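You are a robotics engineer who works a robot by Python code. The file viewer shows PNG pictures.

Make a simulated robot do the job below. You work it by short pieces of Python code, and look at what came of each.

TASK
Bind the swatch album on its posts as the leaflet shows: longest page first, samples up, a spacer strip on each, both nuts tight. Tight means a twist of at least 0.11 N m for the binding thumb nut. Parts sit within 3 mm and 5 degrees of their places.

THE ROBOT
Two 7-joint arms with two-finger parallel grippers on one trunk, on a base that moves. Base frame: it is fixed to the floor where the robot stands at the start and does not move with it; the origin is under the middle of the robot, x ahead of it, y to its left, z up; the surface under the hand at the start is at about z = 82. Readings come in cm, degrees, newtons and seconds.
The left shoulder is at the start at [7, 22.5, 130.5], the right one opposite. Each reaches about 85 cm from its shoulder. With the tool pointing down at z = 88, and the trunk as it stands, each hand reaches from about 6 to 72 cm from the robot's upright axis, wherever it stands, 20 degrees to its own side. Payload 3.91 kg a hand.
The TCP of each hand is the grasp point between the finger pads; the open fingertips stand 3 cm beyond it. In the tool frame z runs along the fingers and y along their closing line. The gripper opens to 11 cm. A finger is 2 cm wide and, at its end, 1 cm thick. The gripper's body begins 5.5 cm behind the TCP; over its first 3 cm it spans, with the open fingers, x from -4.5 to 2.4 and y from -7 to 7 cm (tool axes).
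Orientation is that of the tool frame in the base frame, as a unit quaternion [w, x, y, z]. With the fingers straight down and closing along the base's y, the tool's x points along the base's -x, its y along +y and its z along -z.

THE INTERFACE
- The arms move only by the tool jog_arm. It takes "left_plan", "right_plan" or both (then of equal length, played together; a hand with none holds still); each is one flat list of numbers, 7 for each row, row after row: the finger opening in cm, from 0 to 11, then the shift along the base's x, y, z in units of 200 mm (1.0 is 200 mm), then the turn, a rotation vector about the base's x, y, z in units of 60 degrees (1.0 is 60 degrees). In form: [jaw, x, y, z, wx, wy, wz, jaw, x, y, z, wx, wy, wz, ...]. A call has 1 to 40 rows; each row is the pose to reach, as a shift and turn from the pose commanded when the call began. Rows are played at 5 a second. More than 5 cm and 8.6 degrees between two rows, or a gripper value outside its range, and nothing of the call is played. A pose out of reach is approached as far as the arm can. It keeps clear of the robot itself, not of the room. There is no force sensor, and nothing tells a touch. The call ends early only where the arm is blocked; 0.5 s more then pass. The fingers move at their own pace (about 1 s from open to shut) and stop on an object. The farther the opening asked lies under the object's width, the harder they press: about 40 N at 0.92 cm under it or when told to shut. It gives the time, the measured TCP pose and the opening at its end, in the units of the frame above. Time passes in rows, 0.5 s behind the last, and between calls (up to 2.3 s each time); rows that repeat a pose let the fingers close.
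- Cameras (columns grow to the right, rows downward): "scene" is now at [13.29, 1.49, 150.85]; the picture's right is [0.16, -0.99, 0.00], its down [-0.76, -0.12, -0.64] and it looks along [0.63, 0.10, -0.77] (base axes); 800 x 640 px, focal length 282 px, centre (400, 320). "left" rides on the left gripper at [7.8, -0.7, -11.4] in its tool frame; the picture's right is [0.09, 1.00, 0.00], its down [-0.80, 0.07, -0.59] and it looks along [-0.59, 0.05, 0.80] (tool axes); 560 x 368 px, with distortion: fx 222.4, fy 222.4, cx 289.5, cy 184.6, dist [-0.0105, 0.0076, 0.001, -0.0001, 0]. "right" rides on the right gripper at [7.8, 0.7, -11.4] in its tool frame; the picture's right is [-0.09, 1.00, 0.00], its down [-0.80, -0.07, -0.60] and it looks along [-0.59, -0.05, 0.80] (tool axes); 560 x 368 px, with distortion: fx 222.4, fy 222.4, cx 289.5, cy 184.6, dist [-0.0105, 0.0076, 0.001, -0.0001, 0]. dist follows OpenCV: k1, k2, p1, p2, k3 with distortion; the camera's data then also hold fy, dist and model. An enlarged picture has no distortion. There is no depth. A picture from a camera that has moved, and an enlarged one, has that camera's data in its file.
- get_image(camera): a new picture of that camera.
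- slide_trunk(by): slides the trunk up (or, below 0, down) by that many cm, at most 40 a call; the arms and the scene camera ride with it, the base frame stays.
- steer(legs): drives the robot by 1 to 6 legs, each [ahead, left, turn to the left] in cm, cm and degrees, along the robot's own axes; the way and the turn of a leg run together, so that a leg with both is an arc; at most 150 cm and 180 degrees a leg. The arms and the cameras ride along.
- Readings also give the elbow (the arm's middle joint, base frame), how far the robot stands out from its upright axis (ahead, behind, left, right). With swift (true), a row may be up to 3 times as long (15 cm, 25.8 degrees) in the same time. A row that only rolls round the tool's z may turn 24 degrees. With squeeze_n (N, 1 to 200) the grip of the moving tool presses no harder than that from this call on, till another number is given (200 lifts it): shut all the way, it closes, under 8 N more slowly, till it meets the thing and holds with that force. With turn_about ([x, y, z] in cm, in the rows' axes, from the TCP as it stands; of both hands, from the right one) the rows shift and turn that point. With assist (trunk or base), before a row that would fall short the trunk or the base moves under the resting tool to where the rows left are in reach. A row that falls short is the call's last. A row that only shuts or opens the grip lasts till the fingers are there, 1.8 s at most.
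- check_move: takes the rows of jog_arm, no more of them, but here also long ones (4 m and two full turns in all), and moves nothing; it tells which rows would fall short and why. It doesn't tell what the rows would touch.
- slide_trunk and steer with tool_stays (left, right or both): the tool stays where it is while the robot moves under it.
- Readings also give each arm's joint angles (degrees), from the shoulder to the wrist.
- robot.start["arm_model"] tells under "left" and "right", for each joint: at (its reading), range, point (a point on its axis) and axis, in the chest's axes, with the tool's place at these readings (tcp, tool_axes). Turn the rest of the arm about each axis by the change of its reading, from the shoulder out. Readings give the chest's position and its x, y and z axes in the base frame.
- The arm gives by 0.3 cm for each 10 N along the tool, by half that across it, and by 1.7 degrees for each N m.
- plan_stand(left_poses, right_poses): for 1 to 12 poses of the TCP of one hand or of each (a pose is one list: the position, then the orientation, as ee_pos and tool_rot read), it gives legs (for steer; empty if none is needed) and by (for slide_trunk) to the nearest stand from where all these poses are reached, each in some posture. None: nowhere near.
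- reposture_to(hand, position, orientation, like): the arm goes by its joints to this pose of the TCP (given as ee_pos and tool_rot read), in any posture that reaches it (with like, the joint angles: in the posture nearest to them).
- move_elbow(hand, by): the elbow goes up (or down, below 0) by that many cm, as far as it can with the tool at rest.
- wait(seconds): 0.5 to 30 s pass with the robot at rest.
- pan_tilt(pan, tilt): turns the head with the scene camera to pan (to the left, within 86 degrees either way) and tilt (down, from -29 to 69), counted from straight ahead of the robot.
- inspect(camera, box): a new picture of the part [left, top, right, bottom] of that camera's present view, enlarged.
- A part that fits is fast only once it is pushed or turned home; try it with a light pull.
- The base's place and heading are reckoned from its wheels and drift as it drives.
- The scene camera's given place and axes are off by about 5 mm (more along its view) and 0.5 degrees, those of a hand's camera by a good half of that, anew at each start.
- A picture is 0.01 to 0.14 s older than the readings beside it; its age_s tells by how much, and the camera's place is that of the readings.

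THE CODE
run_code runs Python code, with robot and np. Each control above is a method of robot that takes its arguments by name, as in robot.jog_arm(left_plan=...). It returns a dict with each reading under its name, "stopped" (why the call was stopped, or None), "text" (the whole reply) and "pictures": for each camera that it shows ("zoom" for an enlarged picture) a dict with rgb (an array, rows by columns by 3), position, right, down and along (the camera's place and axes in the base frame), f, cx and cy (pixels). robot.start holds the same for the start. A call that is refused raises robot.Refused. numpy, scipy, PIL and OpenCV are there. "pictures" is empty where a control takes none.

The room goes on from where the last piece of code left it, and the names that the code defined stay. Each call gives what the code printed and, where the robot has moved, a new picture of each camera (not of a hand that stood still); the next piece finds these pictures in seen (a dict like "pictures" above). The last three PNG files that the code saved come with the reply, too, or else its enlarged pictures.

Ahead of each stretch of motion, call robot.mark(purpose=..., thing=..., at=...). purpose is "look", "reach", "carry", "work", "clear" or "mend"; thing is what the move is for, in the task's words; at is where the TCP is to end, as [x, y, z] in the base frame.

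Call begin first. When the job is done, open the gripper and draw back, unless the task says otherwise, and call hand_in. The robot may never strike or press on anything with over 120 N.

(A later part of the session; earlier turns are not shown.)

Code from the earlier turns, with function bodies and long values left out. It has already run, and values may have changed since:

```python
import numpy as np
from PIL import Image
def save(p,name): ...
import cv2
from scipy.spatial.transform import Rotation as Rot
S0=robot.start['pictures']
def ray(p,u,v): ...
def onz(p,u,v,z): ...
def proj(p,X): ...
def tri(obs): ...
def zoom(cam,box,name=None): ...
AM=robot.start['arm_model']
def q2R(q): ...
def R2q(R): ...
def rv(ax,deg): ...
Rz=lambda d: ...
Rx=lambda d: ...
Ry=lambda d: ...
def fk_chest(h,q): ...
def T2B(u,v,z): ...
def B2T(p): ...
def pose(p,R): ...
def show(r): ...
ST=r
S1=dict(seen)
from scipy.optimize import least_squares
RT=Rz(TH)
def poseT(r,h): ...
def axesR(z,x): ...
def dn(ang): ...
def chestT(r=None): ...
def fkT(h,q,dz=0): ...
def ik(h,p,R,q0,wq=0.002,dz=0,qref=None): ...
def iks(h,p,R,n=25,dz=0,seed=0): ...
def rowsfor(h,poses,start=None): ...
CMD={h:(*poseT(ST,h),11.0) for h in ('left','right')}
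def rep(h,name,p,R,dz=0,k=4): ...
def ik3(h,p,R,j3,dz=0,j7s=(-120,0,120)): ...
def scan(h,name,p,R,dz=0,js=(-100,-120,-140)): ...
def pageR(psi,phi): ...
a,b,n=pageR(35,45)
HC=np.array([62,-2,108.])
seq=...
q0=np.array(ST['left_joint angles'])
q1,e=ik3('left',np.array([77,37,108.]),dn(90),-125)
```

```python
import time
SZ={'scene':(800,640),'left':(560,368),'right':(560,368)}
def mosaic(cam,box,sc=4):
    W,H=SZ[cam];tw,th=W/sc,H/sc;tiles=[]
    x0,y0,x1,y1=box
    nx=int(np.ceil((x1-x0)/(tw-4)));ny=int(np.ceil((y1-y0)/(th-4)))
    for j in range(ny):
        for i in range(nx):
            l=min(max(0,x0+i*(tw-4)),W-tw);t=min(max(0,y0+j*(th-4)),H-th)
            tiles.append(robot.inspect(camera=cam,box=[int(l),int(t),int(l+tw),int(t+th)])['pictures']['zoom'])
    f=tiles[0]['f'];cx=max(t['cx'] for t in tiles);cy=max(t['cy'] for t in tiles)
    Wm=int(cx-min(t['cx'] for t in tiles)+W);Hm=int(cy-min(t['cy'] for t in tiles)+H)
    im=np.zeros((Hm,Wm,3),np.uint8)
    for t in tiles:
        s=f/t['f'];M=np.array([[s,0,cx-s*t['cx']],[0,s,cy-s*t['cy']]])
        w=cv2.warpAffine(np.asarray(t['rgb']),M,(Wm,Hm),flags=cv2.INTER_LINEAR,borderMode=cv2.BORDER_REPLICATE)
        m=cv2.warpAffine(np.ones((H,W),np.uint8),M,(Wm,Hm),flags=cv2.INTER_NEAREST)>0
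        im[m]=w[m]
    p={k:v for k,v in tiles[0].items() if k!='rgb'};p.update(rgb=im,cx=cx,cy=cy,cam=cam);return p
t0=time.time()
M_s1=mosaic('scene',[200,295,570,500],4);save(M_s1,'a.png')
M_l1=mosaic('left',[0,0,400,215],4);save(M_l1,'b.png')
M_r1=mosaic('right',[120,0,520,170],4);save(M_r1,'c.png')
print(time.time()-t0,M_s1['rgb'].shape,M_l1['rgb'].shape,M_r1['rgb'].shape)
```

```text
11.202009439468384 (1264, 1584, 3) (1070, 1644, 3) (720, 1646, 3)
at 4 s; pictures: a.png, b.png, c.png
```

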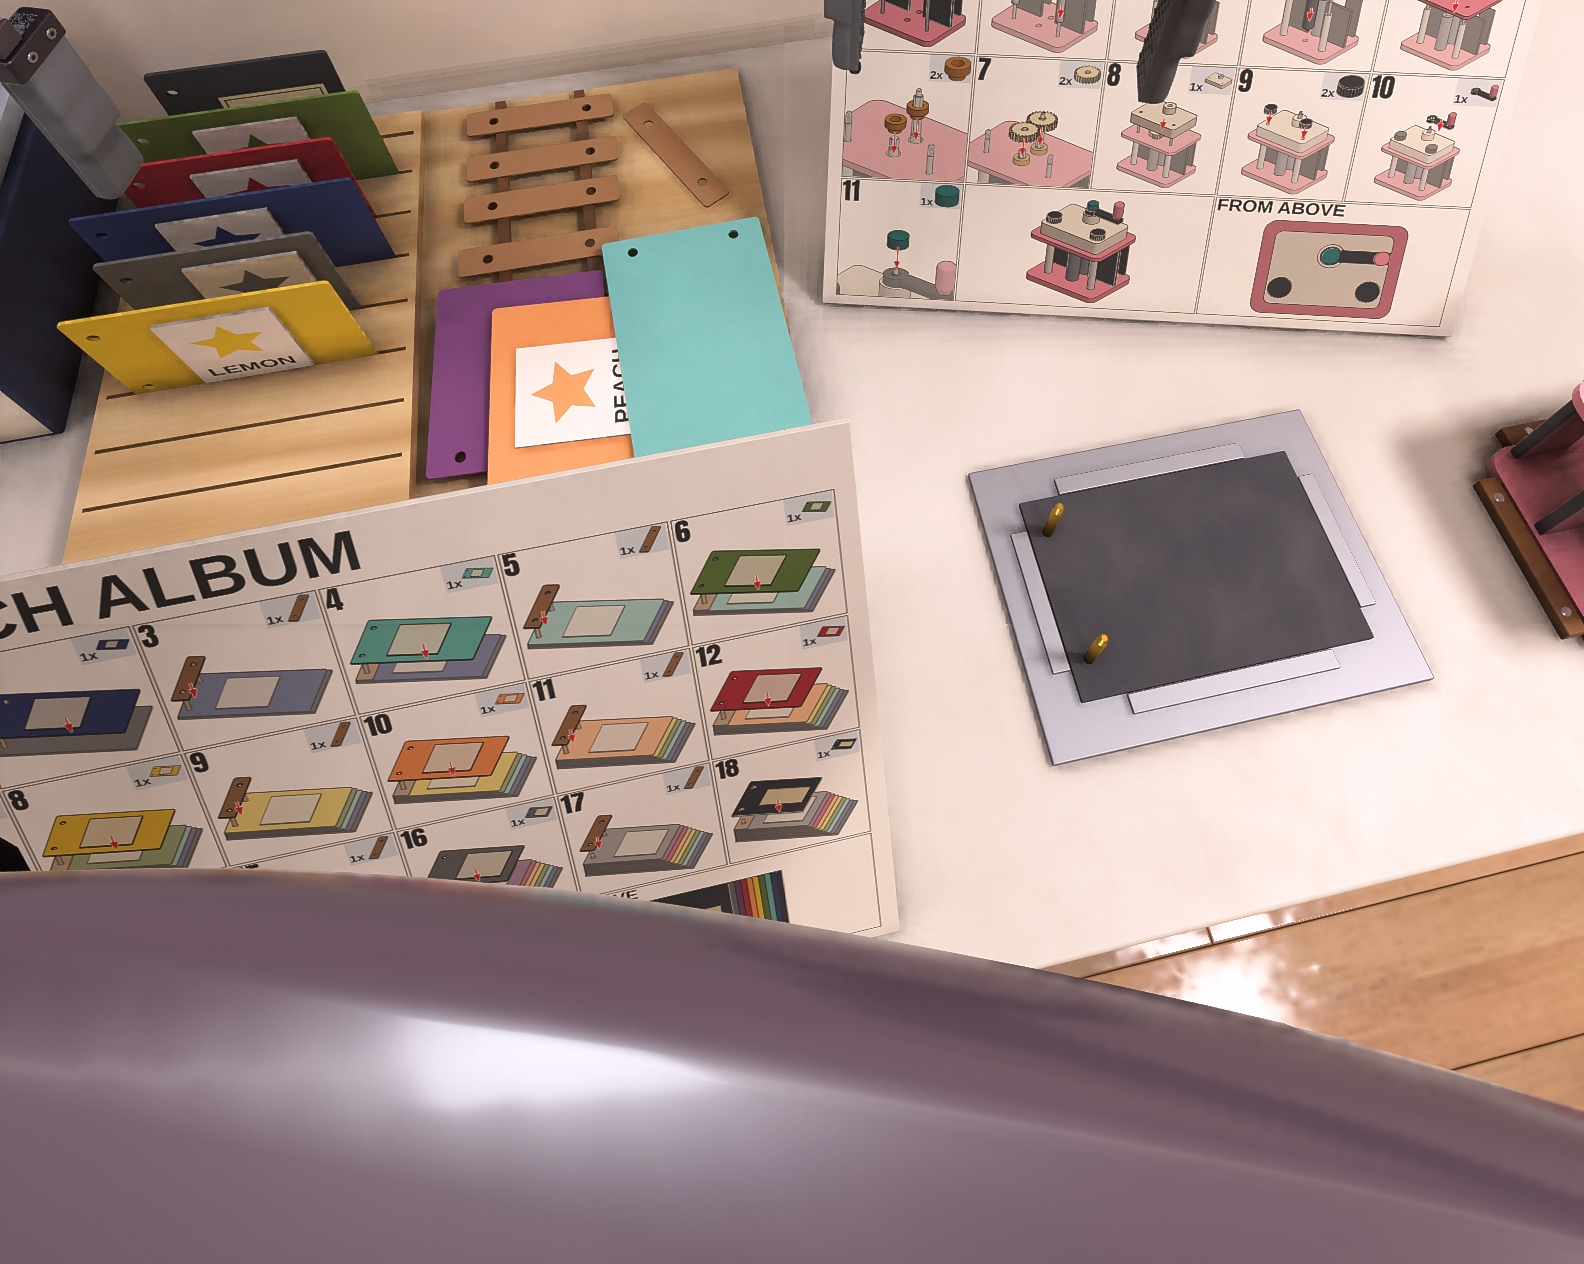

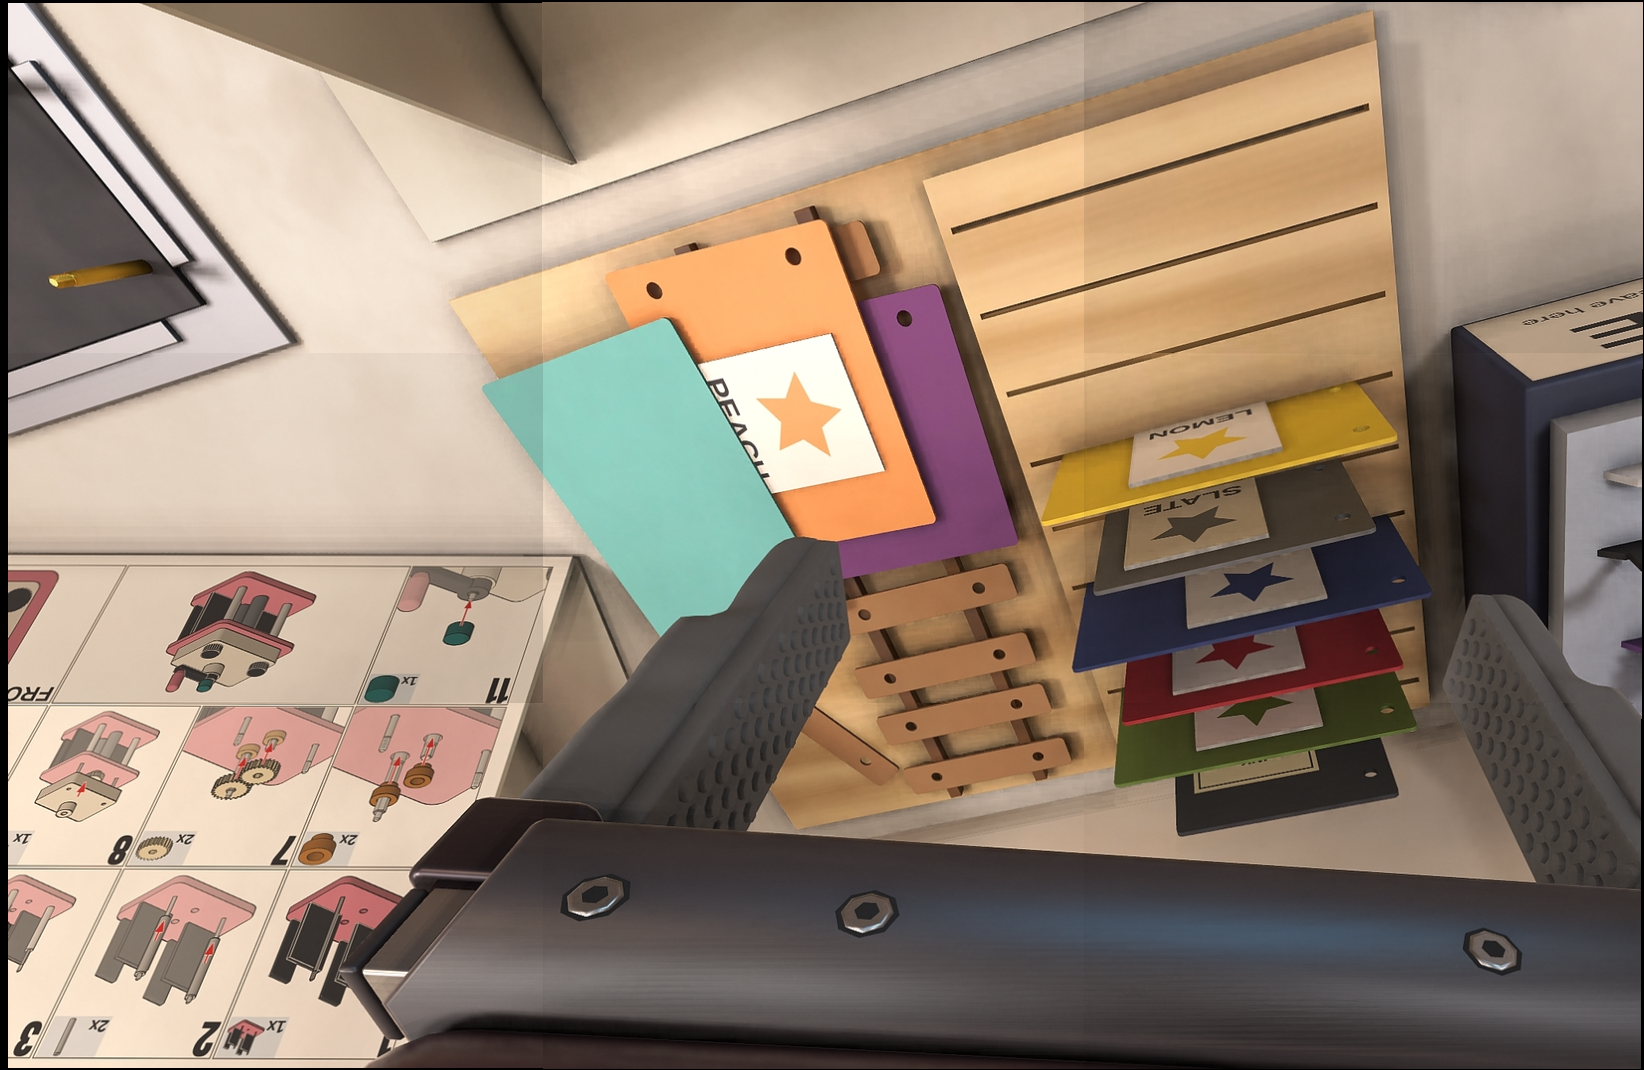

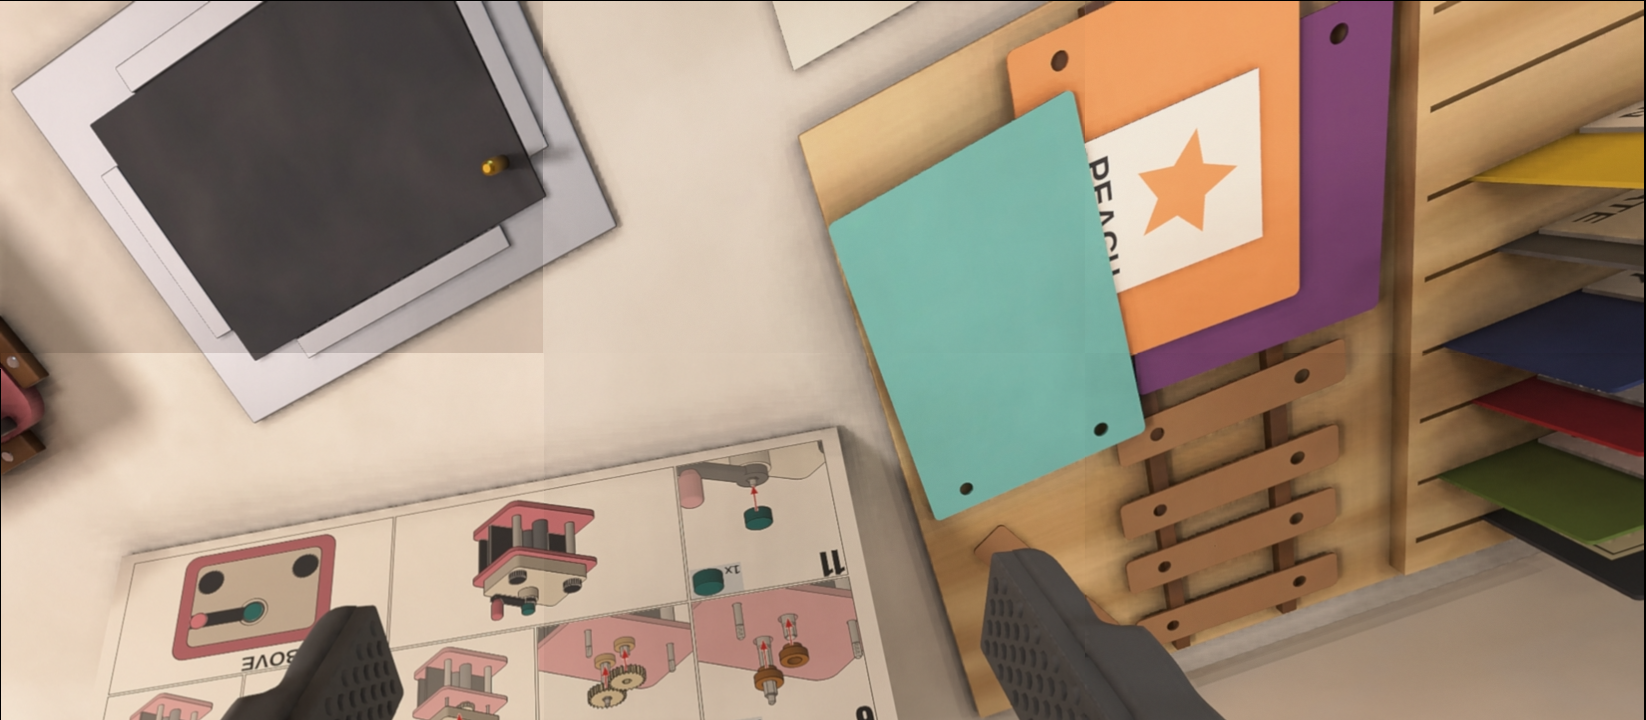

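```python
def hole(p,u,v,r=14,dbg=False):
    im=np.asarray(p['rgb']).astype(float)
    for it in range(3):
        u0,v0=int(round(u)),int(round(v));R=int(r*1.6)
        sub=im[max(0,v0-R):v0+R+1,max(0,u0-R):u0+R+1];ou,ov=max(0,u0-R),max(0,v0-R)
        yy,xx=np.mgrid[:sub.shape[0],:sub.shape[1]];d=np.hypot(xx+ou-u,yy+ov-v)
        bg=np.median(sub[(d>r*1.15)&(d<r*1.55)],0)
        df=np.linalg.norm(sub-bg,axis=2);th=0.4*np.percentile(df[d<r*0.6],80)
        m=((df>th)&(d<r*1.2)).astype(np.uint8)
        cs,_=cv2.findContours(m,cv2.RETR_EXTERNAL,cv2.CHAIN_APPROX_NONE);c=cv2.convexHull(max(cs,key=cv2.contourArea));M=cv2.moments(c)
        u,v=ou+M['m10']/M['m00'],ov+M['m01']/M['m00']
    return (u,v)
OBS={}
def add(n,p,u,v,r=None):
    if r: u,v=hole(p,u,v,r)
    OBS.setdefault(n,[]).append((p,u,v))
for n,s_,l_,r_ in [('s1L',(493,121),(1038,756),(1300,581)),('s1R',(586,107),(936,776),(1173,625)),('s2L',(494,165),(1016,704),(1296,519)),('s2R',(590,151),(911,726),(1164,567)),('s3L',(492,206),(999,654),(1297,458)),('s3R',(591,190),(889,678),(1160,510)),('s4L',(488,259),(979,587),(1301,376)),('s4R',(590,242),(864,613),(1157,434)),('puh',(460,457),(904,318),(1339,33)),('orhR',None,(654,290),(1060,61)),('thL',(632,252),None,(1101,429)),('thR',(733,234),None,(966,488))]:
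    for p,x in ((M_s1,s_),(M_l1,l_),(M_r1,r_)):
        if x: add(n,p,*x,r=9 if p is M_s1 else 11)
for n,s_,l_,r_ in [('smpNL',(516,446),(832,334),(1259,68)),('smpFL',(516,348),(885,470),(1262,236)),('trayNR',None,(450,300),(799,135)),('trayFR',(738,69),(799,828),(980,716)),('o1',(969,473),(293,341),(616,225)),('c1',(1019,503),(204,301),(545,195)),('o2',(1300,410),None,(255,421)),('c2',(1285,451),None,(255,360)),('c3',(1373,637),None,(91,125)),('o3',(1433,677),None,(12,91)),('p1t',(1059,507),(54,282),(488,168)),('leafbase',None,(436,241),(794,69)),('yh',(93,338),(1361,428),None),('bh',(101,235),(1399,580),None),('gh',(143,141),(1386,710),None),('kh',(172,92),(1370,774),None),('rackFR',(423,112),None,(1405,573)),('dh',(648,124),(865,761),None)]:
    for p,x in ((M_s1,s_),(M_l1,l_),(M_r1,r_)):
        if x: add(n,p,*x)
CAL={c:np.zeros(6) for c in SZ}
def camof(p,cal=None,extra=None):
    e=(cal or CAL)[p['cam']]
    if extra is not None: e=e+extra
    R=np.stack([p['right'],p['down'],p['along']],1);uu,_,vv=np.linalg.svd(R);R=uu@vv
    return RT.T@(np.array(p['position'])+R@e[:3]),RT.T@R@Rot.from_rotvec(np.radians(e[3:])).as_matrix()
def projT(p,X,cal=None,extra=None):
    o,R=camof(p,cal,extra);c=(np.atleast_2d(X)-o)@R
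    return np.stack([p['cx']+p['f']*c[:,0]/c[:,2],p['cy']+p['f']*c[:,1]/c[:,2]],1)
def rayT(p,u,v):
    o,R=camof(p);d=R@np.array([(u-p['cx'])/p['f'],(v-p['cy'])/p['f'],1]);return o,d/np.linalg.norm(d)
def onzT(p,u,v,z):
    o,d=rayT(p,u,v);return o+d*(z-o[2])/d[2]
def onplane(p,u,v,p0,n):
    o,d=rayT(p,u,v);return o+d*((np.array(p0)-o)@n)/(d@n)
def triT(obs):
    A=np.zeros((3,3));b=np.zeros(3);L=[]
    for p,u,v in obs:
        o,d=rayT(p,u,v);M=np.eye(3)-np.outer(d,d);A+=M;b+=M@o;L.append((o,d))
    X=np.linalg.solve(A,b);return X,np.array([np.linalg.norm(np.cross(X-o,d)) for o,d in L])
def zoom(cam,box,name=None):
    z=robot.inspect(camera=cam,box=[int(b) for b in box])['pictures']['zoom'];z['cam']=cam
    if name: save(z,name)
    return z
PTS={}
LEVEL=[['s1L','s1R','s2L','s2R','s3L','s3R','s4L','s4R'],['o1','o2','o3'],['c1','c2','c3'],['trayNR','trayFR'],['yh','bh','gh']]
EXTRA=[]
def bundle(sp=0.04,sr=0.06,verbose=True):
    global CAL
    names=[n for n in OBS if len(OBS[n])>1];cams=list(SZ)
    keys=[]
    key=lambda p:(p['cam'],tuple(np.round(p['position'],2)),tuple(np.round(p['along'],4)))
    for n in names:
        for p,u,v in OBS[n]:
            if key(p) not in keys: keys.append(key(p))
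    G={k:[] for k in keys}
    for i,n in enumerate(names):
        for p,u,v in OBS[n]: G[key(p)].append((i,(u-p['cx'])/p['f'],(v-p['cy'])/p['f'],p))
    X0=np.array([triT(OBS[n])[0] for n in names]);nk=len(keys)
    sig={'scene':[.4,.4,.7,.5,.5,.5],'left':[.25,.25,.35,.3,.3,.3],'right':[.25,.25,.35,.3,.3,.3]}
    def f(x):
        cal={c:x[6*i:6*i+6] for i,c in enumerate(cams)};ex=x[18:18+6*nk].reshape(-1,6);X=x[18+6*nk:].reshape(-1,3);r=[]
        for k,e in zip(keys,ex):
            g=G[k];o,R=camof(g[0][3],cal,e);c=(X[[a[0] for a in g]]-o)@R
            r.append(((c[:,:2]/c[:,2:]-np.array([a[1:3] for a in g]))/0.001).ravel())
            r.append(e/np.array([sp]*3+[sr]*3))
        for c in cams: r.append(cal[c]/np.array(sig[c]))
        for L in LEVEL:
            z=X[[names.index(n) for n in L if n in names],2];r.append((z-z.mean())/0.02)
        for fn in EXTRA: r.append(np.ravel(fn(cal,{n:X[i] for i,n in enumerate(names)})))
        return np.concatenate(r)
    s=least_squares(f,np.r_[np.concatenate([CAL[c] for c in cams]),np.zeros(6*nk),X0.ravel()],loss='soft_l1',f_scale=2,max_nfev=40)
    CAL={c:s.x[6*i:6*i+6].copy() for i,c in enumerate(cams)}
    PTS.update({n:x for n,x in zip(names,s.x[18+6*nk:].reshape(-1,3))})
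    print('cost',s.cost,'n',len(s.fun),CAL)
    if verbose:
        for k,e in zip(keys,s.x[18:18+6*nk].reshape(-1,6)): print(k[0],np.array(k[1]),e)
        for n in names: print(n,PTS[n],triT(OBS[n])[1])
bundle()
```

```text
cost 10.973241057036775 n 205 {'scene': array([0.2 , 0.03, 0.02, 0.1 , 0.01, 0.37]), 'left': array([ 0.03,  0.06,  0.2 , -0.25,  0.18, -0.22]), 'right': array([ 0.03, -0.06, -0.22,  0.04, -0.11,  0.06])}
scene [ 30.2   13.28 150.82] [0.   0.   0.   0.   0.   0.01]
left [ 51.3   44.77 129.14] [ 0.    0.    0.   -0.01  0.01 -0.01]
right [ 52.17   5.49 130.75] [ 0. -0. -0.  0. -0.  0.]
s1L [88.7  21.21 83.75] [0.01 0.01 0.02]
s1R [88.59 14.18 83.75] [0.02 0.02 0.02]
s2L [84.48 21.26 83.75] [0.02 0.02 0.02]
s2R [84.36 14.25 83.75] [0.01 0.01 0.01]
s3L [80.83 21.52 83.75] [0.02 0.02 0.01]
s3R [80.73 14.5  83.75] [0.02 0.01 0.02]
s4L [76.42 21.96 83.75] [0.02 0.01 0.02]
s4R [76.32 14.94 83.75] [0.02 0.01 0.02]
puh [62.33 23.92 84.04] [0.03 0.01 0.03]
orhR [58.25 13.31 84.14] [0.01 0.01]
thL [74.4  12.07 84.57] [0.01 0.01]
thR [74.72  5.06 84.16] [0. 0.]
smpNL [62.02 20.56 84.68] [0.05 0.03 0.03]
smpFL [68.59 20.18 84.73] [0.02 0.02 0.01]
trayNR [56.13  2.69 82.44] [0.01 0.01]
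trayFR [91.32  2.13 82.44] [0.11 0.04 0.08]
o1 [55.7  -6.47 82.13] [0.06 0.05 0.01]
c1 [53.16 -8.85 82.47] [0.07 0.08 0.02]
o2 [ 55.44 -28.51  82.13] [0.04 0.04]
c2 [ 53.   -26.16  82.47] [0.01 0.01]
c3 [ 42.01 -25.96  82.47] [0.01 0.01]
o3 [ 39.51 -28.34  82.13] [0.02 0.02]
p1t [51.22 -9.83 87.02] [0.05 0.03 0.03]
leafbase [53.82  3.41 81.86] [0. 0.]
yh [70.15 42.86 91.97] [0.01 0.01]
bh [77.52 43.7  91.97] [0.01 0.01]
gh [84.69 42.34 91.97] [0.01 0.01]
kh [88.61 41.05 92.06] [0.01 0.01]
rackFR [90.08 26.27 84.56] [0.06 0.06]
dh [86.67  9.73 82.97] [0.02 0.02]
at 4 s; pictures: none, as the robot has not moved
```

```python
za=zoom('left',[265,92,358,153],'a.png');zb=zoom('left',[262,128,362,194],'b.png'); zc=zoom('left',[0,50,60,90],'c.png')
for n,s_,l_ in [('ySTL',(151,324),(1282,447)),('ySTR',(277,307),(1129,483)),('yTL',(57,324),(1398,438)),('yTR',(329,283),(1041,523)),('bTL',(69,219),(1431,595)),('bTR',(354,180),(1072,668)),('bSTL',(155,222),(1326,598)),('bSTR',(268,208),(1187,624))]:
    print(n,*triT([(M_s1,*s_),(M_l1,*l_)]))
print(onplane(M_s1,313,362,[69.85,0,0],np.array([1.,0,0])),onplane(M_s1,206,383,[69.85,0,0],np.array([1.,0,0])))
for nm,uv in dict(orNR=(606,272),orNL=(828,218),orFL=(937,522),ohL=(793,256)).items(): print(nm,onzT(M_l1,*uv,84.4))
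```

```text
ySTL [69.98 39.48 92.48] [0.1 0.1]
ySTR [70.16 32.81 91.62] [0.15 0.15]
yTL [70.27 43.96 93.8 ] [0.02 0.02]
yTR [69.98 29.1  93.72] [0.01 0.01]
bTL [77.55 44.66 93.92] [0.02 0.02]
bTR [77.27 28.06 93.59] [0.03 0.03]
bSTL [77.26 40.24 92.62] [0.05 0.05]
bSTR [77.19 33.7  92.22] [0.08 0.08]
[69.85 32.68 85.4 ] [69.85 39.23 85.19]
orNR [57.02 11.79 84.4 ]
orNL [57.7 22.5 84.4]
orFL [71.95 21.51 84.4 ]
ohL [58.63 20.29 84.4 ]
at 4 s; pictures: a.png, b.png, c.png
```

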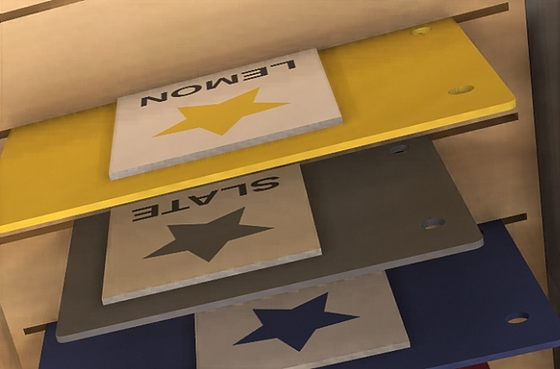

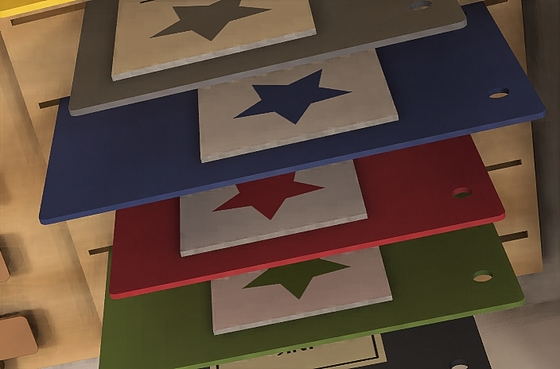

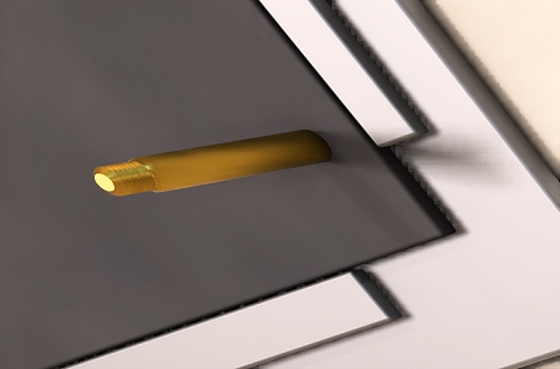

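```python
YO=-0.7
def upd(r):
    global ST
    ST=r
def brief(r,hs=('left','right')):
    print('t',r['time'],'stopped',r['stopped'])
    for h in hs:
        p,R=poseT(r,h);c=CMD[h]
        print(h,'T',p,'err',p-c[0],'rot err',np.degrees(Rot.from_matrix(R@c[1].T).as_rotvec()),'w',r[h+'_width'],'q',np.round(r[h+'_joint angles']),'elb',np.round(B2T(r[h+'_elbow'])))
    print('chest',B2T(r['chest position']))
tp=np.array([77.5,37,105.]);tR=dn(90+YO)
q1,e=ik3('left',tp,tR,-135);print(q1,e)
robot.mark(purpose='reach',thing='blue page (longest)',at=[float(x) for x in RT@np.array([77.5,37,95.3])])
r=robot.reposture_to(hand='left',position=[float(x) for x in RT@tp],orientation=R2q(RT@tR),like=[float(x) for x in q1]);upd(r)
CMD['left']=(tp,tR,11.0);brief(r)
M_l2=mosaic('left',[60,0,520,215],3);save(M_l2,'a.png')
```

```text
[ 125.12   65.74 -135.     91.84  -77.21   13.21   41.72] 2.3593840471695356e-13
t 8.7 stopped None
left T [ 77.49  37.01 104.88] err [-0.01  0.01 -0.12] rot err [ 0.19  0.31 -0.17] w 11.01 q [ 121.   68. -129.   92.  -80.   11.   41.] elb [ 53.  52. 136.]
right T [ 59.25  -4.95 119.3 ] err [-0.15 -0.18 -0.05] rot err [ 0.08 -0.14 -0.  ] w 11.0 q [ 150.    6. -132.  105.  -42.   49. -172.] elb [ 32. -18. 156.]
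chest [ 19.02  12.36 130.67]
at 9 s; pictures: scene, left, a.png
```

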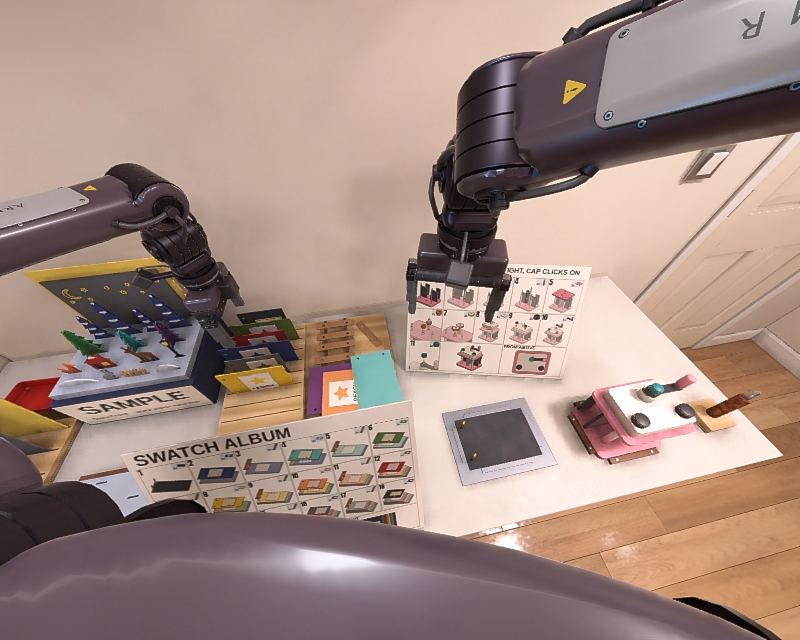

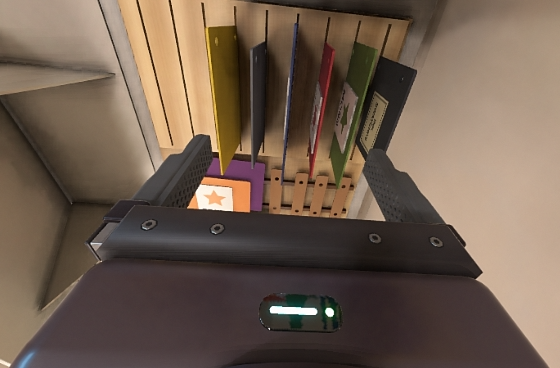

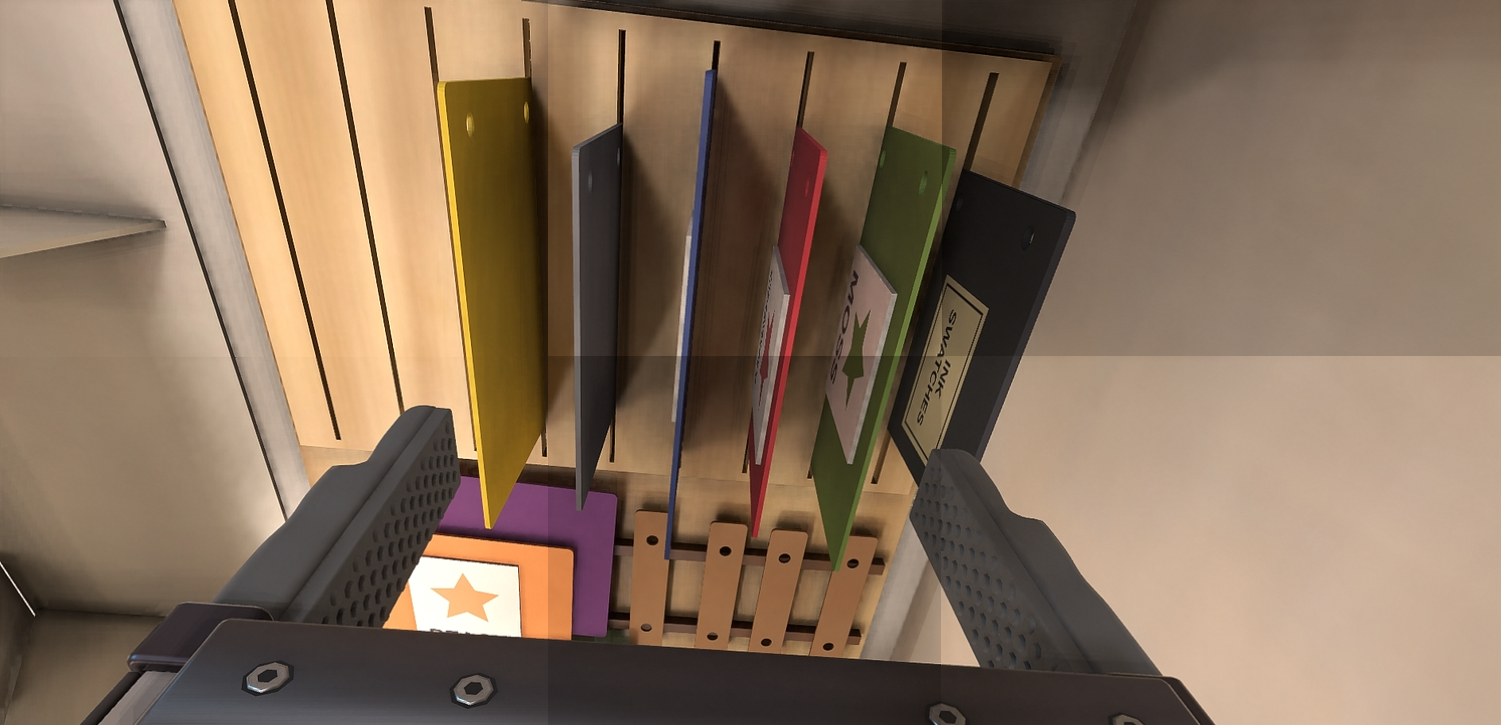

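```python
for n,uv in dict(s1L=(853,563),s2L=(785,558),s3L=(725,551),s4L=(652,540),s1R=(828,646),s2R=(766,642),s3R=(712,636),s4R=(646,628)).items(): add(n,M_l2,*uv,r=8)
add('yh',M_l2,468,126);add('gh',M_l2,923,182);add('kh',M_l2,1028,238);add('smpFL',M_l2,521,566)
for n,a_,b_,c_ in [('sl1L',(83,511),(1368,107),None),('sl1R',(401,455),(953,231),(338,439)),('sl2R',(403,400),(982,317),None),('sl2L',(95,452),(1377,206),None),('sl3L',(107,398),(1385,294),(428,8)),('sl4L',None,(1392,374),(526,19)),('sl9R',(413,132),None,(875,483)),('sl8R',(411,171),(1109,691),(810,478)),('sl6R',(409,256),(1074,589),None),('sl5R',(407,301),(1053,529),(613,461)),('sl4R',(405,349),(1031,465),(544,456))]:
    pass
bundle()
zs=zoom('scene',[440,430,560,500],'b.png')
zl=zoom('left',[250,60,350,126],'a.png')
for uv in [(711,72),(669,556),(696,240),(689,240)]: print(onzT(M_l2,*uv,93.95))
```

```text
cost 19.799415982782477 n 235 {'scene': array([ 0.35,  0.13, -0.18,  0.02,  0.06,  0.3 ]), 'left': array([-0.05, -0.  ,  0.04, -0.07,  0.1 , -0.24]), 'right': array([-0.21, -0.16, -0.32,  0.09, -0.17, -0.01])}
scene [ 30.2   13.28 150.82] [ 0.  0. -0.  0.  0.  0.]
left [ 51.3   44.77 129.14] [-0.   -0.01  0.03 -0.01  0.03 -0.06]
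right [ 52.17   5.49 130.75] [-0.01 -0.   -0.    0.   -0.01 -0.  ]
left [ 70.37  54.64 116.39] [ 0.    0.01 -0.03  0.01 -0.02  0.05]
s1L [88.51 21.08 83.56] [0.02 0.03 0.01 0.02]
s1R [88.39 14.03 83.56] [0.02 0.04 0.02 0.02]
s2L [84.27 21.13 83.56] [0.02 0.03 0.01 0.01]
s2R [84.16 14.1  83.56] [0.01 0.04 0.01 0.02]
s3L [80.61 21.39 83.56] [0.02 0.03 0.01 0.01]
s3R [80.51 14.34 83.56] [0.02 0.03 0.01 0.01]
s4L [76.19 21.84 83.56] [0.02 0.02 0.02 0.01]
s4R [76.08 14.78 83.57] [0.02 0.02 0.02 0.01]
puh [62.05 23.79 83.89] [0.03 0.03 0.03]
orhR [57.96 13.14 84.02] [0.03 0.03]
thL [74.16 11.91 84.41] [0.01 0.01]
thR [74.48  4.88 84.01] [0. 0.]
smpNL [61.74 20.41 84.54] [0.06 0.04 0.03]
smpFL [68.37 20.04 84.55] [0.02 0.07 0.04 0.1 ]
trayNR [55.82  2.48 82.32] [0.02 0.02]
trayFR [91.09  1.96 82.32] [0.1  0.02 0.08]
o1 [55.4  -6.69 82.08] [0.07 0.09 0.02]
c1 [52.85 -9.07 82.43] [0.08 0.12 0.04]
o2 [ 55.15 -28.77  82.07] [0.04 0.04]
c2 [ 52.71 -26.41  82.43] [0.01 0.01]
c3 [ 41.69 -26.23  82.43] [0.01 0.01]
o3 [ 39.18 -28.62  82.08] [0.02 0.02]
p1t [ 50.92 -10.04  87.  ] [0.04 0.03 0.06]
leafbase [53.51  3.2  81.78] [0.02 0.02]
yh [69.98 42.81 91.68] [0.02 0.03 0.04]
bh [77.39 43.69 91.68] [0.03 0.03]
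gh [84.55 42.36 91.68] [0.01 0.05 0.05]
kh [88.51 41.02 91.79] [0.01 0.03 0.02]
rackFR [89.88 26.14 84.38] [0.07 0.07]
dh [86.48  9.56 82.78] [0.01 0.01]
[77.37 44.73 93.95]
[77.16 28.37 93.95]
[77.3  40.51 93.95]
[77.08 40.5  93.95]
at 9 s; pictures: b.png, a.png
```

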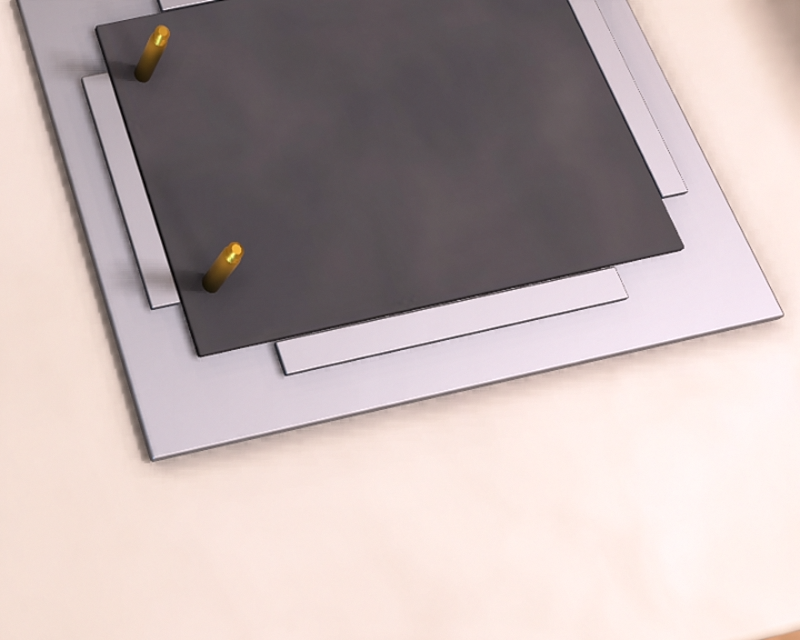

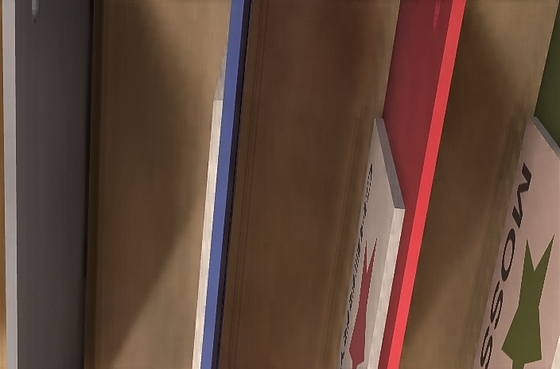

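```python
M_r2=mosaic('right',[120,0,520,170],4);M_s2=mosaic('scene',[200,295,570,450],4)
def track(pa,pb,u,v,r=22,s=30):
    g=lambda p:cv2.cvtColor(np.asarray(p['rgb']),cv2.COLOR_RGB2GRAY).astype(np.float32)
    A,B=g(pa),g(pb);u0,v0=int(round(u)),int(round(v));du,dv=int(round(pb['cx']-pa['cx'])),int(round(pb['cy']-pa['cy']))
    if min(u0,v0,u0+du,v0+dv)<r+s or u0+du+r+s>=B.shape[1] or v0+dv+r+s>=B.shape[0] or u0+r>=A.shape[1] or v0+r>=A.shape[0]: return None
    c=cv2.matchTemplate(B[v0+dv-r-s:v0+dv+r+s+1,u0+du-r-s:u0+du+r+s+1],A[v0-r:v0+r+1,u0-r:u0+r+1],cv2.TM_CCOEFF_NORMED)
    j,i=np.unravel_index(c.argmax(),c.shape)
    if c.max()<0.9 or min(i,j)==0 or max(i,j)==2*s: return None
    sx=.5*(c[j,i-1]-c[j,i+1])/(c[j,i-1]-2*c[j,i]+c[j,i+1]);sy=.5*(c[j-1,i]-c[j+1,i])/(c[j-1,i]-2*c[j,i]+c[j+1,i])
    return u+du+i-s+sx,v+dv+j-s+sy
for pa,pb in ((M_r1,M_r2),(M_s1,M_s2)):
    print(pa['position'],pb['position'])
    for n in list(OBS):
        for p,u,v in list(OBS[n]):
            if p is pa:
                t=track(pa,pb,u,v)
                if t is not None and n in PTS:
                    if n in ('s4L','thR','c1','c2','p1t','bh'): print(n,'seen shift',np.array(t)-(u,v),'predicted',projT(pb,PTS[n])[0]-projT(pa,PTS[n])[0])
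                    OBS[n].append((pb,*t))
bundle(sp=0.07,sr=0.1)
```

```text
[ 52.17   5.49 130.75] [ 51.88   5.46 130.73]
s4L seen shift [-0.41  2.89] predicted [-1.36  8.39]
thR seen shift [1.28 2.38] predicted [0.24 7.07]
c1 seen shift [3.34 4.24] predicted [2.53 8.8 ]
c2 seen shift [4.05 3.23] predicted [2.98 6.96]
p1t seen shift [4.39 5.2 ] predicted [3.18 9.67]
[ 30.2   13.28 150.82] [ 30.13  13.21 151.08]
s4L seen shift [0.89 1.34] predicted [0.27 1.59]
thR seen shift [-0.58  1.5 ] predicted [-0.5   1.56]
c1 seen shift [-1.84  0.07] predicted [-1.5   0.74]
c2 seen shift [-2.93  0.24] predicted [-2.3   0.81]
p1t seen shift [-1.96  0.09] predicted [-1.78  0.76]
bh seen shift [2.53 1.94] predicted [1.66 1.95]
cost 27.574997574894304 n 339 {'scene': array([ 0.31,  0.19, -0.05,  0.1 ,  0.  ,  0.31]), 'left': array([-0.04,  0.02,  0.05, -0.08,  0.12, -0.23]), 'right': array([-0.13, -0.11, -0.31, -0.01, -0.13,  0.04])}
scene [ 30.2   13.28 150.82] [-0.   -0.    0.02  0.    0.   -0.01]
left [ 51.3   44.77 129.14] [-0.01 -0.01  0.07 -0.03  0.04 -0.09]
right [ 52.17   5.49 130.75] [ 0.03 -0.05  0.03  0.09  0.   -0.04]
left [ 70.37  54.64 116.39] [ 0.    0.02 -0.06  0.02 -0.03  0.06]
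right [ 51.88   5.46 130.73] [-0.04  0.04 -0.04 -0.09 -0.02  0.04]
scene [ 30.13  13.21 151.08] [ 0.01  0.01 -0.02  0.   -0.    0.02]
s1L [88.49 21.14 83.68] [0.02 0.05 0.17 0.03 0.15 0.  ]
s1R [88.38 14.11 83.69] [0.02 0.07 0.16 0.03 0.15 0.01]
s2L [84.27 21.19 83.68] [0.03 0.05 0.15 0.01 0.13 0.02]
s2R [84.15 14.17 83.69] [0.02 0.06 0.15 0.03 0.14 0.01]
s3L [80.62 21.45 83.68] [0.02 0.05 0.15 0.02 0.14 0.02]
s3R [80.52 14.42 83.69] [0.02 0.05 0.15 0.02 0.12 0.02]
s4L [76.21 21.88 83.68] [0.03 0.04 0.15 0.02 0.12 0.02]
s4R [76.11 14.85 83.69] [0.03 0.05 0.15 0.01 0.11 0.01]
puh [62.11 23.83 84.01] [0.04 0.09 0.1  0.02]
orhR [58.04 13.21 84.15] [0.06 0.13 0.07]
thL [74.17 11.99 84.55] [0.01 0.12 0.13 0.01]
thR [74.52  4.98 84.11] [0.   0.12 0.12 0.  ]
smpNL [61.8  20.45 84.67] [0.05 0.08 0.11 0.1  0.06]
smpFL [68.4  20.1  84.67] [0.01 0.09 0.09 0.11 0.14 0.02]
trayNR [55.91  2.59 82.45] [0.06 0.12 0.07]
trayFR [91.06  2.05 82.44] [0.05 0.03 0.16 0.09]
o1 [55.5  -6.56 82.21] [0.04 0.14 0.11 0.09 0.07]
c1 [52.97 -8.93 82.57] [0.05 0.18 0.13 0.06 0.09]
o2 [ 55.25 -28.55  82.21] [0.05 0.07 0.13 0.03]
c2 [ 52.81 -26.2   82.57] [0.02 0.1  0.1  0.02]
c3 [ 41.84 -26.03  82.57] [0.02 0.09 0.07]
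o3 [ 39.34 -28.4   82.21] [0.05 0.05]
p1t [51.02 -9.9  87.09] [0.05 0.07 0.14 0.07 0.02]
leafbase [53.61  3.31 81.91] [0.07 0.13 0.07]
yh [70.01 42.81 91.76] [0.03 0.04 0.06 0.02]
bh [77.39 43.68 91.76] [0.03 0.03 0.02]
gh [84.56 42.36 91.76] [0.02 0.04 0.03]
kh [88.5  41.02 91.87] [0.02 0.02 0.01 0.02]
rackFR [89.82 26.17 84.53] [0.06 0.22 0.11 0.07]
dh [86.47  9.65 82.89] [0.01 0.   0.01]
at 9 s; pictures: 096_zoom.png, 097_zoom.png, 098_zoom.png
```

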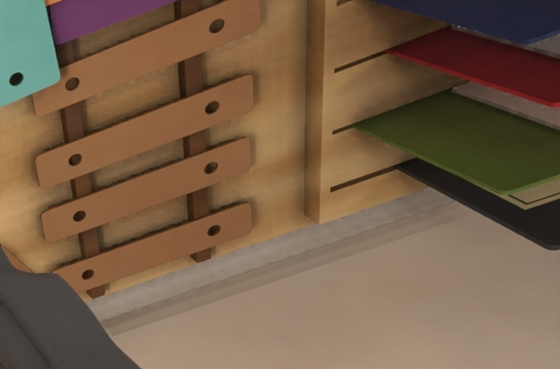

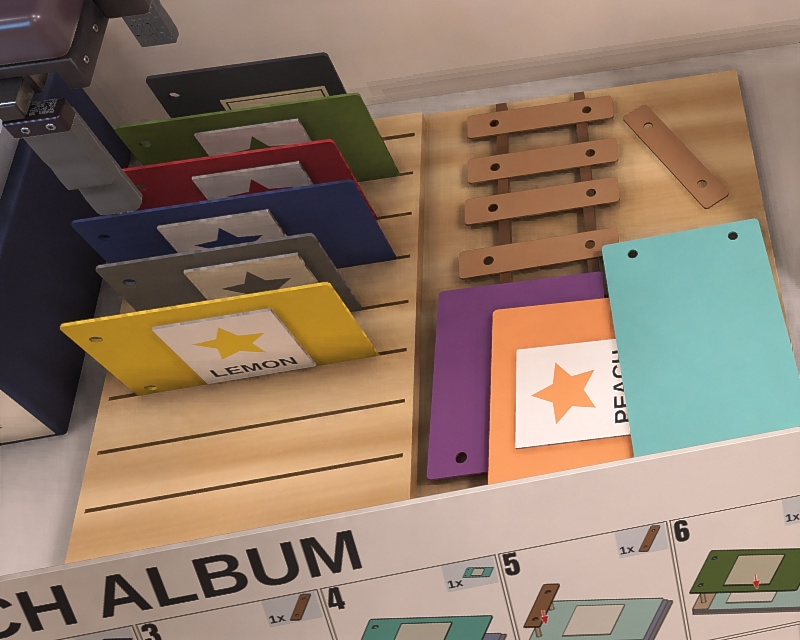

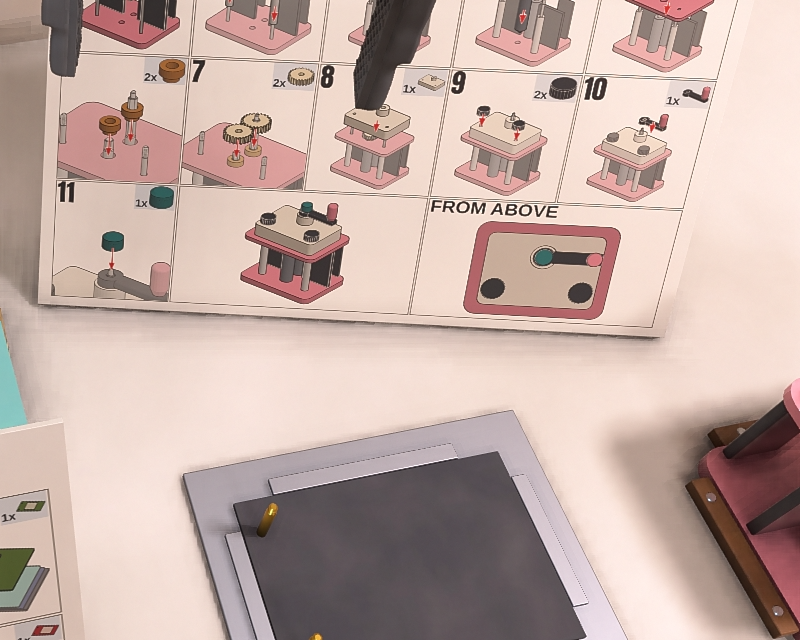

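```python
def stack(ps,name,axis=1):
    Image.fromarray(np.concatenate([np.asarray(p['rgb']) if isinstance(p,dict) else p for p in ps],axis)).save(name)
fl1=zoom('left',[155,125,248,186]);fl2=zoom('left',[330,138,423,199]);fr1=zoom('right',[160,143,253,204]);fr2=zoom('right',[335,128,428,189])
gam=lambda p:(255*(np.asarray(p['rgb'])/255.)**0.55).astype(np.uint8)
stack([gam(fl1),gam(fl2)],'a.png');stack([gam(fr1),gam(fr2)],'b.png')
def mount(p,r,h):
    P,R=np.array(r[h+'_ee_pos']),q2R(r[h+'_tool_rot']);C=np.stack([p['right'],p['down'],p['along']],1)
    return R.T@(np.array(p['position'])-P),R.T@C
np.set_printoptions(precision=4)
for h,p in (('left',fl1),('right',fr1)): print(mount(p,ST,h),mount(S0[h],robot.start,h),mount(S1[h],r if False else ST,h)[0])
np.set_printoptions(precision=2)
```

```text
(array([  7.8737,  -0.6885, -11.4816]), array([[ 0.087 , -0.8007, -0.5928],
       [ 0.9963,  0.0697,  0.0521],
       [-0.0005, -0.595 ,  0.8037]])) (array([  7.8016,  -0.5883, -11.3533]), array([[ 0.0897, -0.8008, -0.5922],
       [ 0.9959,  0.0717,  0.0538],
       [-0.0006, -0.5947,  0.8039]])) [  0.3477 -20.8538 -24.145 ]
(array([  7.9162,   0.7855, -11.4023]), array([[-0.0871, -0.8008, -0.5927],
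       [ 0.9962, -0.0699, -0.0519],
       [ 0.0002, -0.595 ,  0.8037]])) (array([  7.7325,   0.78  , -11.2646]), array([[-0.0885, -0.8011, -0.5919],
       [ 0.996 , -0.0709, -0.0531],
       [ 0.0005, -0.5943,  0.8043]])) [  7.64     0.8787 -11.4236]
at 9 s; pictures: a.png, b.png
```

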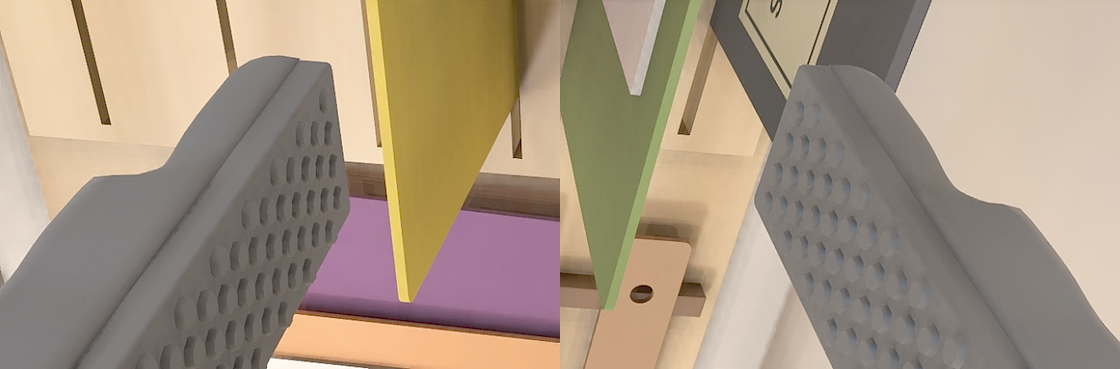

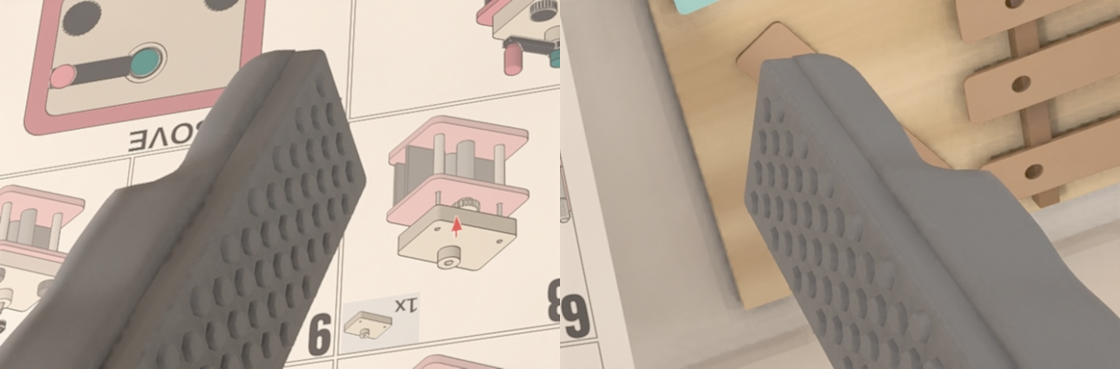

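```python
def orth(R):
    uu,_,vv=np.linalg.svd(R);return uu@vv
MNT={'left':(np.array([7.82,-0.68,-11.40]),orth(np.array([[0.0872,-0.8007,-0.5927],[0.9962,0.0700,0.0519],[0,-0.595,0.8037]]))),
     'right':(np.array([7.82,0.68,-11.40]),orth(np.array([[-0.0872,-0.8007,-0.5927],[0.9962,-0.0700,-0.0519],[0,-0.595,0.8037]])))}
def camtool(h,cal=None):
    e=(cal or CAL)[h];t,R=MNT[h];return t+R@e[:3],R@Rot.from_rotvec(np.radians(e[3:])).as_matrix()
def raytool(p,u,v):
    o,R=camtool(p['cam']);d=R@np.array([(u-p['cx'])/p['f'],(v-p['cy'])/p['f'],1]);return o,d/np.linalg.norm(d)
def ontool(p,u,v,ax=2,val=3.0):
    o,d=raytool(p,u,v);return o+d*(val-o[ax])/d[ax]
def projtool(p,X,cal=None):
    o,R=camtool(p['cam'],cal);c=(np.atleast_2d(X)-o)@R
    return np.stack([p['cx']+p['f']*c[:,0]/c[:,2],p['cy']+p['f']*c[:,1]/c[:,2]],1)
FING=[(fl1,331,64,1,-1),(fl1,349,208,-1,-1),(fl2,239,66,1,1),(fl2,195,200,-1,1),(fr1,324,52,1,-1),(fr1,366,182,-1,-1),(fr2,203,60,1,1),(fr2,185,203,-1,1)]
for p,u,v,sx,sy in FING: print(p['cam'],ontool(p,u,v,1,5.5*sy),ontool(p,u,v,2,3.0))
save({'rgb':np.zeros((8,8,3))},'t.png')
```

```text
left [ 1.05 -5.5   2.62] [ 0.87 -5.63  3.  ]
left [-0.8  -5.5   2.59] [-1.05 -5.64  3.  ]
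left [1.1  5.5  2.55] [0.89 5.7  3.  ]
left [-0.73  5.5   2.5 ] [-1.03  5.72  3.  ]
right [ 1.09 -5.5   2.56] [ 0.87 -5.69  3.  ]
right [-0.76 -5.5   2.55] [-1.04 -5.69  3.  ]
right [1.02 5.5  2.9 ] [0.97 5.53 3.  ]
right [-0.9   5.5   2.87] [-0.99  5.55  3.  ]
at 9 s; pictures: t.png
```

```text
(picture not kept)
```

```python
def path(start,wps,T=0.5):
    # wps: (p,R,w,v cm/s[,omega deg/s]) ; returns poses at 5 Hz
    dt=0.02;p0,R0,w0=start;P=[np.array(p0,float)];Q=[Rot.from_matrix(R0).as_quat()];W=[w0]
    for wp in wps:
        p,R,w,v=wp[:4];om=wp[4] if len(wp)>4 else 38
        p=p0 if p is None else np.array(p,float);R=R0 if R is None else R;w=w0 if w is None else w
        rvv=Rot.from_matrix(R@R0.T).as_rotvec()
        dur=-v if v<0 else max(np.linalg.norm(p-p0)/v,np.degrees(np.linalg.norm(rvv))/om,0.02)
        n=max(1,int(np.ceil(dur/dt)))
        for s in np.arange(1,n+1)/n:
            P.append(p0+(p-p0)*s);q=(Rot.from_rotvec(rvv*s)*Rot.from_matrix(R0)).as_quat();Q.append(q if q@Q[-1]>0 else -q);W.append(w0+(w-w0)*s)
        p0,R0,w0=p,R,w
    A=np.c_[np.array(P),np.array(Q),W];k=max(1,int(T/dt))
    A=np.r_[np.repeat(A[:1],k-1,0),A,np.repeat(A[-1:],k-1,0)]
    A=np.stack([np.convolve(A[:,j],np.ones(k)/k,'valid') for j in range(8)],1)
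    n=int(np.ceil((len(A)-1)/10));t=np.linspace(0,len(A)-1,n+1)[1:]
    A=np.stack([np.interp(t,np.arange(len(A)),A[:,j]) for j in range(8)],1)
    return [(a[:3],Rot.from_quat(a[3:7]).as_matrix(),round(float(a[7]),3)) for a in A]
def play(plans,check=True,hs=None,**kw):
    n=max(len(v) for v in plans.values())
    plans={h:list(v)+[v[-1]]*(n-len(v)) for h,v in plans.items()}
    r=None
    chunks=[(i,min(n,i+40)) for i in range(0,n,40)]
    for i,j in chunks:
        args={h+'_plan':rowsfor(h,v[i:j]) for h,v in plans.items()}
        if check:
            c=robot.check_move(**args)
            if 'every row is in reach' not in c['text'] or 'fall short' in c['text']:
                print('NOT PLAYED',c['text']);return None
        r=robot.jog_arm(**args,**kw);upd(r)
        for h,v in plans.items(): CMD[h]=v[j-1]
        if r['stopped']:
            print('STOPPED',r['text']);break
    brief(r,hs or list(plans));return r
def go(h,wps,T=0.5,**kw): return play({h:path(CMD[h],wps,T)},**kw)
def grip(h,w,**kw): return play({h:[(CMD[h][0],CMD[h][1],w)]},check=False,**kw)
def mark(purpose,thing,p): robot.mark(purpose=purpose,thing=thing,at=[round(float(x),1) for x in RT@np.array(p,float)])
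def tiny(): save({'rgb':np.zeros((8,8,3))},'t.png')
a_=ontool(M_l2,711,72,2,11.15);b_=ontool(M_l2,669,556,2,11.15);print(a_,b_)
y0=np.interp(0,[b_[0],a_[0]],[b_[1],a_[1]]);print('lateral',y0,'yaw',np.degrees((a_[1]-b_[1])/(a_[0]-b_[0])))
g=np.array([77.5+y0,37.0,95.15])
mark('reach','blue page (longest)',g)
go('left',[(g+[0,0,4],None,2.4,8),(g,None,2.4,6)])
zl=zoom('left',[220,110,370,208],'a.png');zs=zoom('scene',[205,315,305,395],'b.png')
```

```text
[ 7.6  -0.16 11.15] [-8.89 -0.11 11.15]
lateral -0.13689385229292092 yaw -0.1679184099763801
t 12.2 stopped None
left T [77.25 37.1  95.06] err [-0.12  0.1  -0.09] rot err [-0.15  0.17  0.16] w 2.39 q [ 102.   67. -124.   88.  -67.    5.   41.] elb [ 54.  52. 132.]
chest [ 19.01  12.36 130.7 ]
at 12 s; pictures: scene, left, a.png, b.png
```

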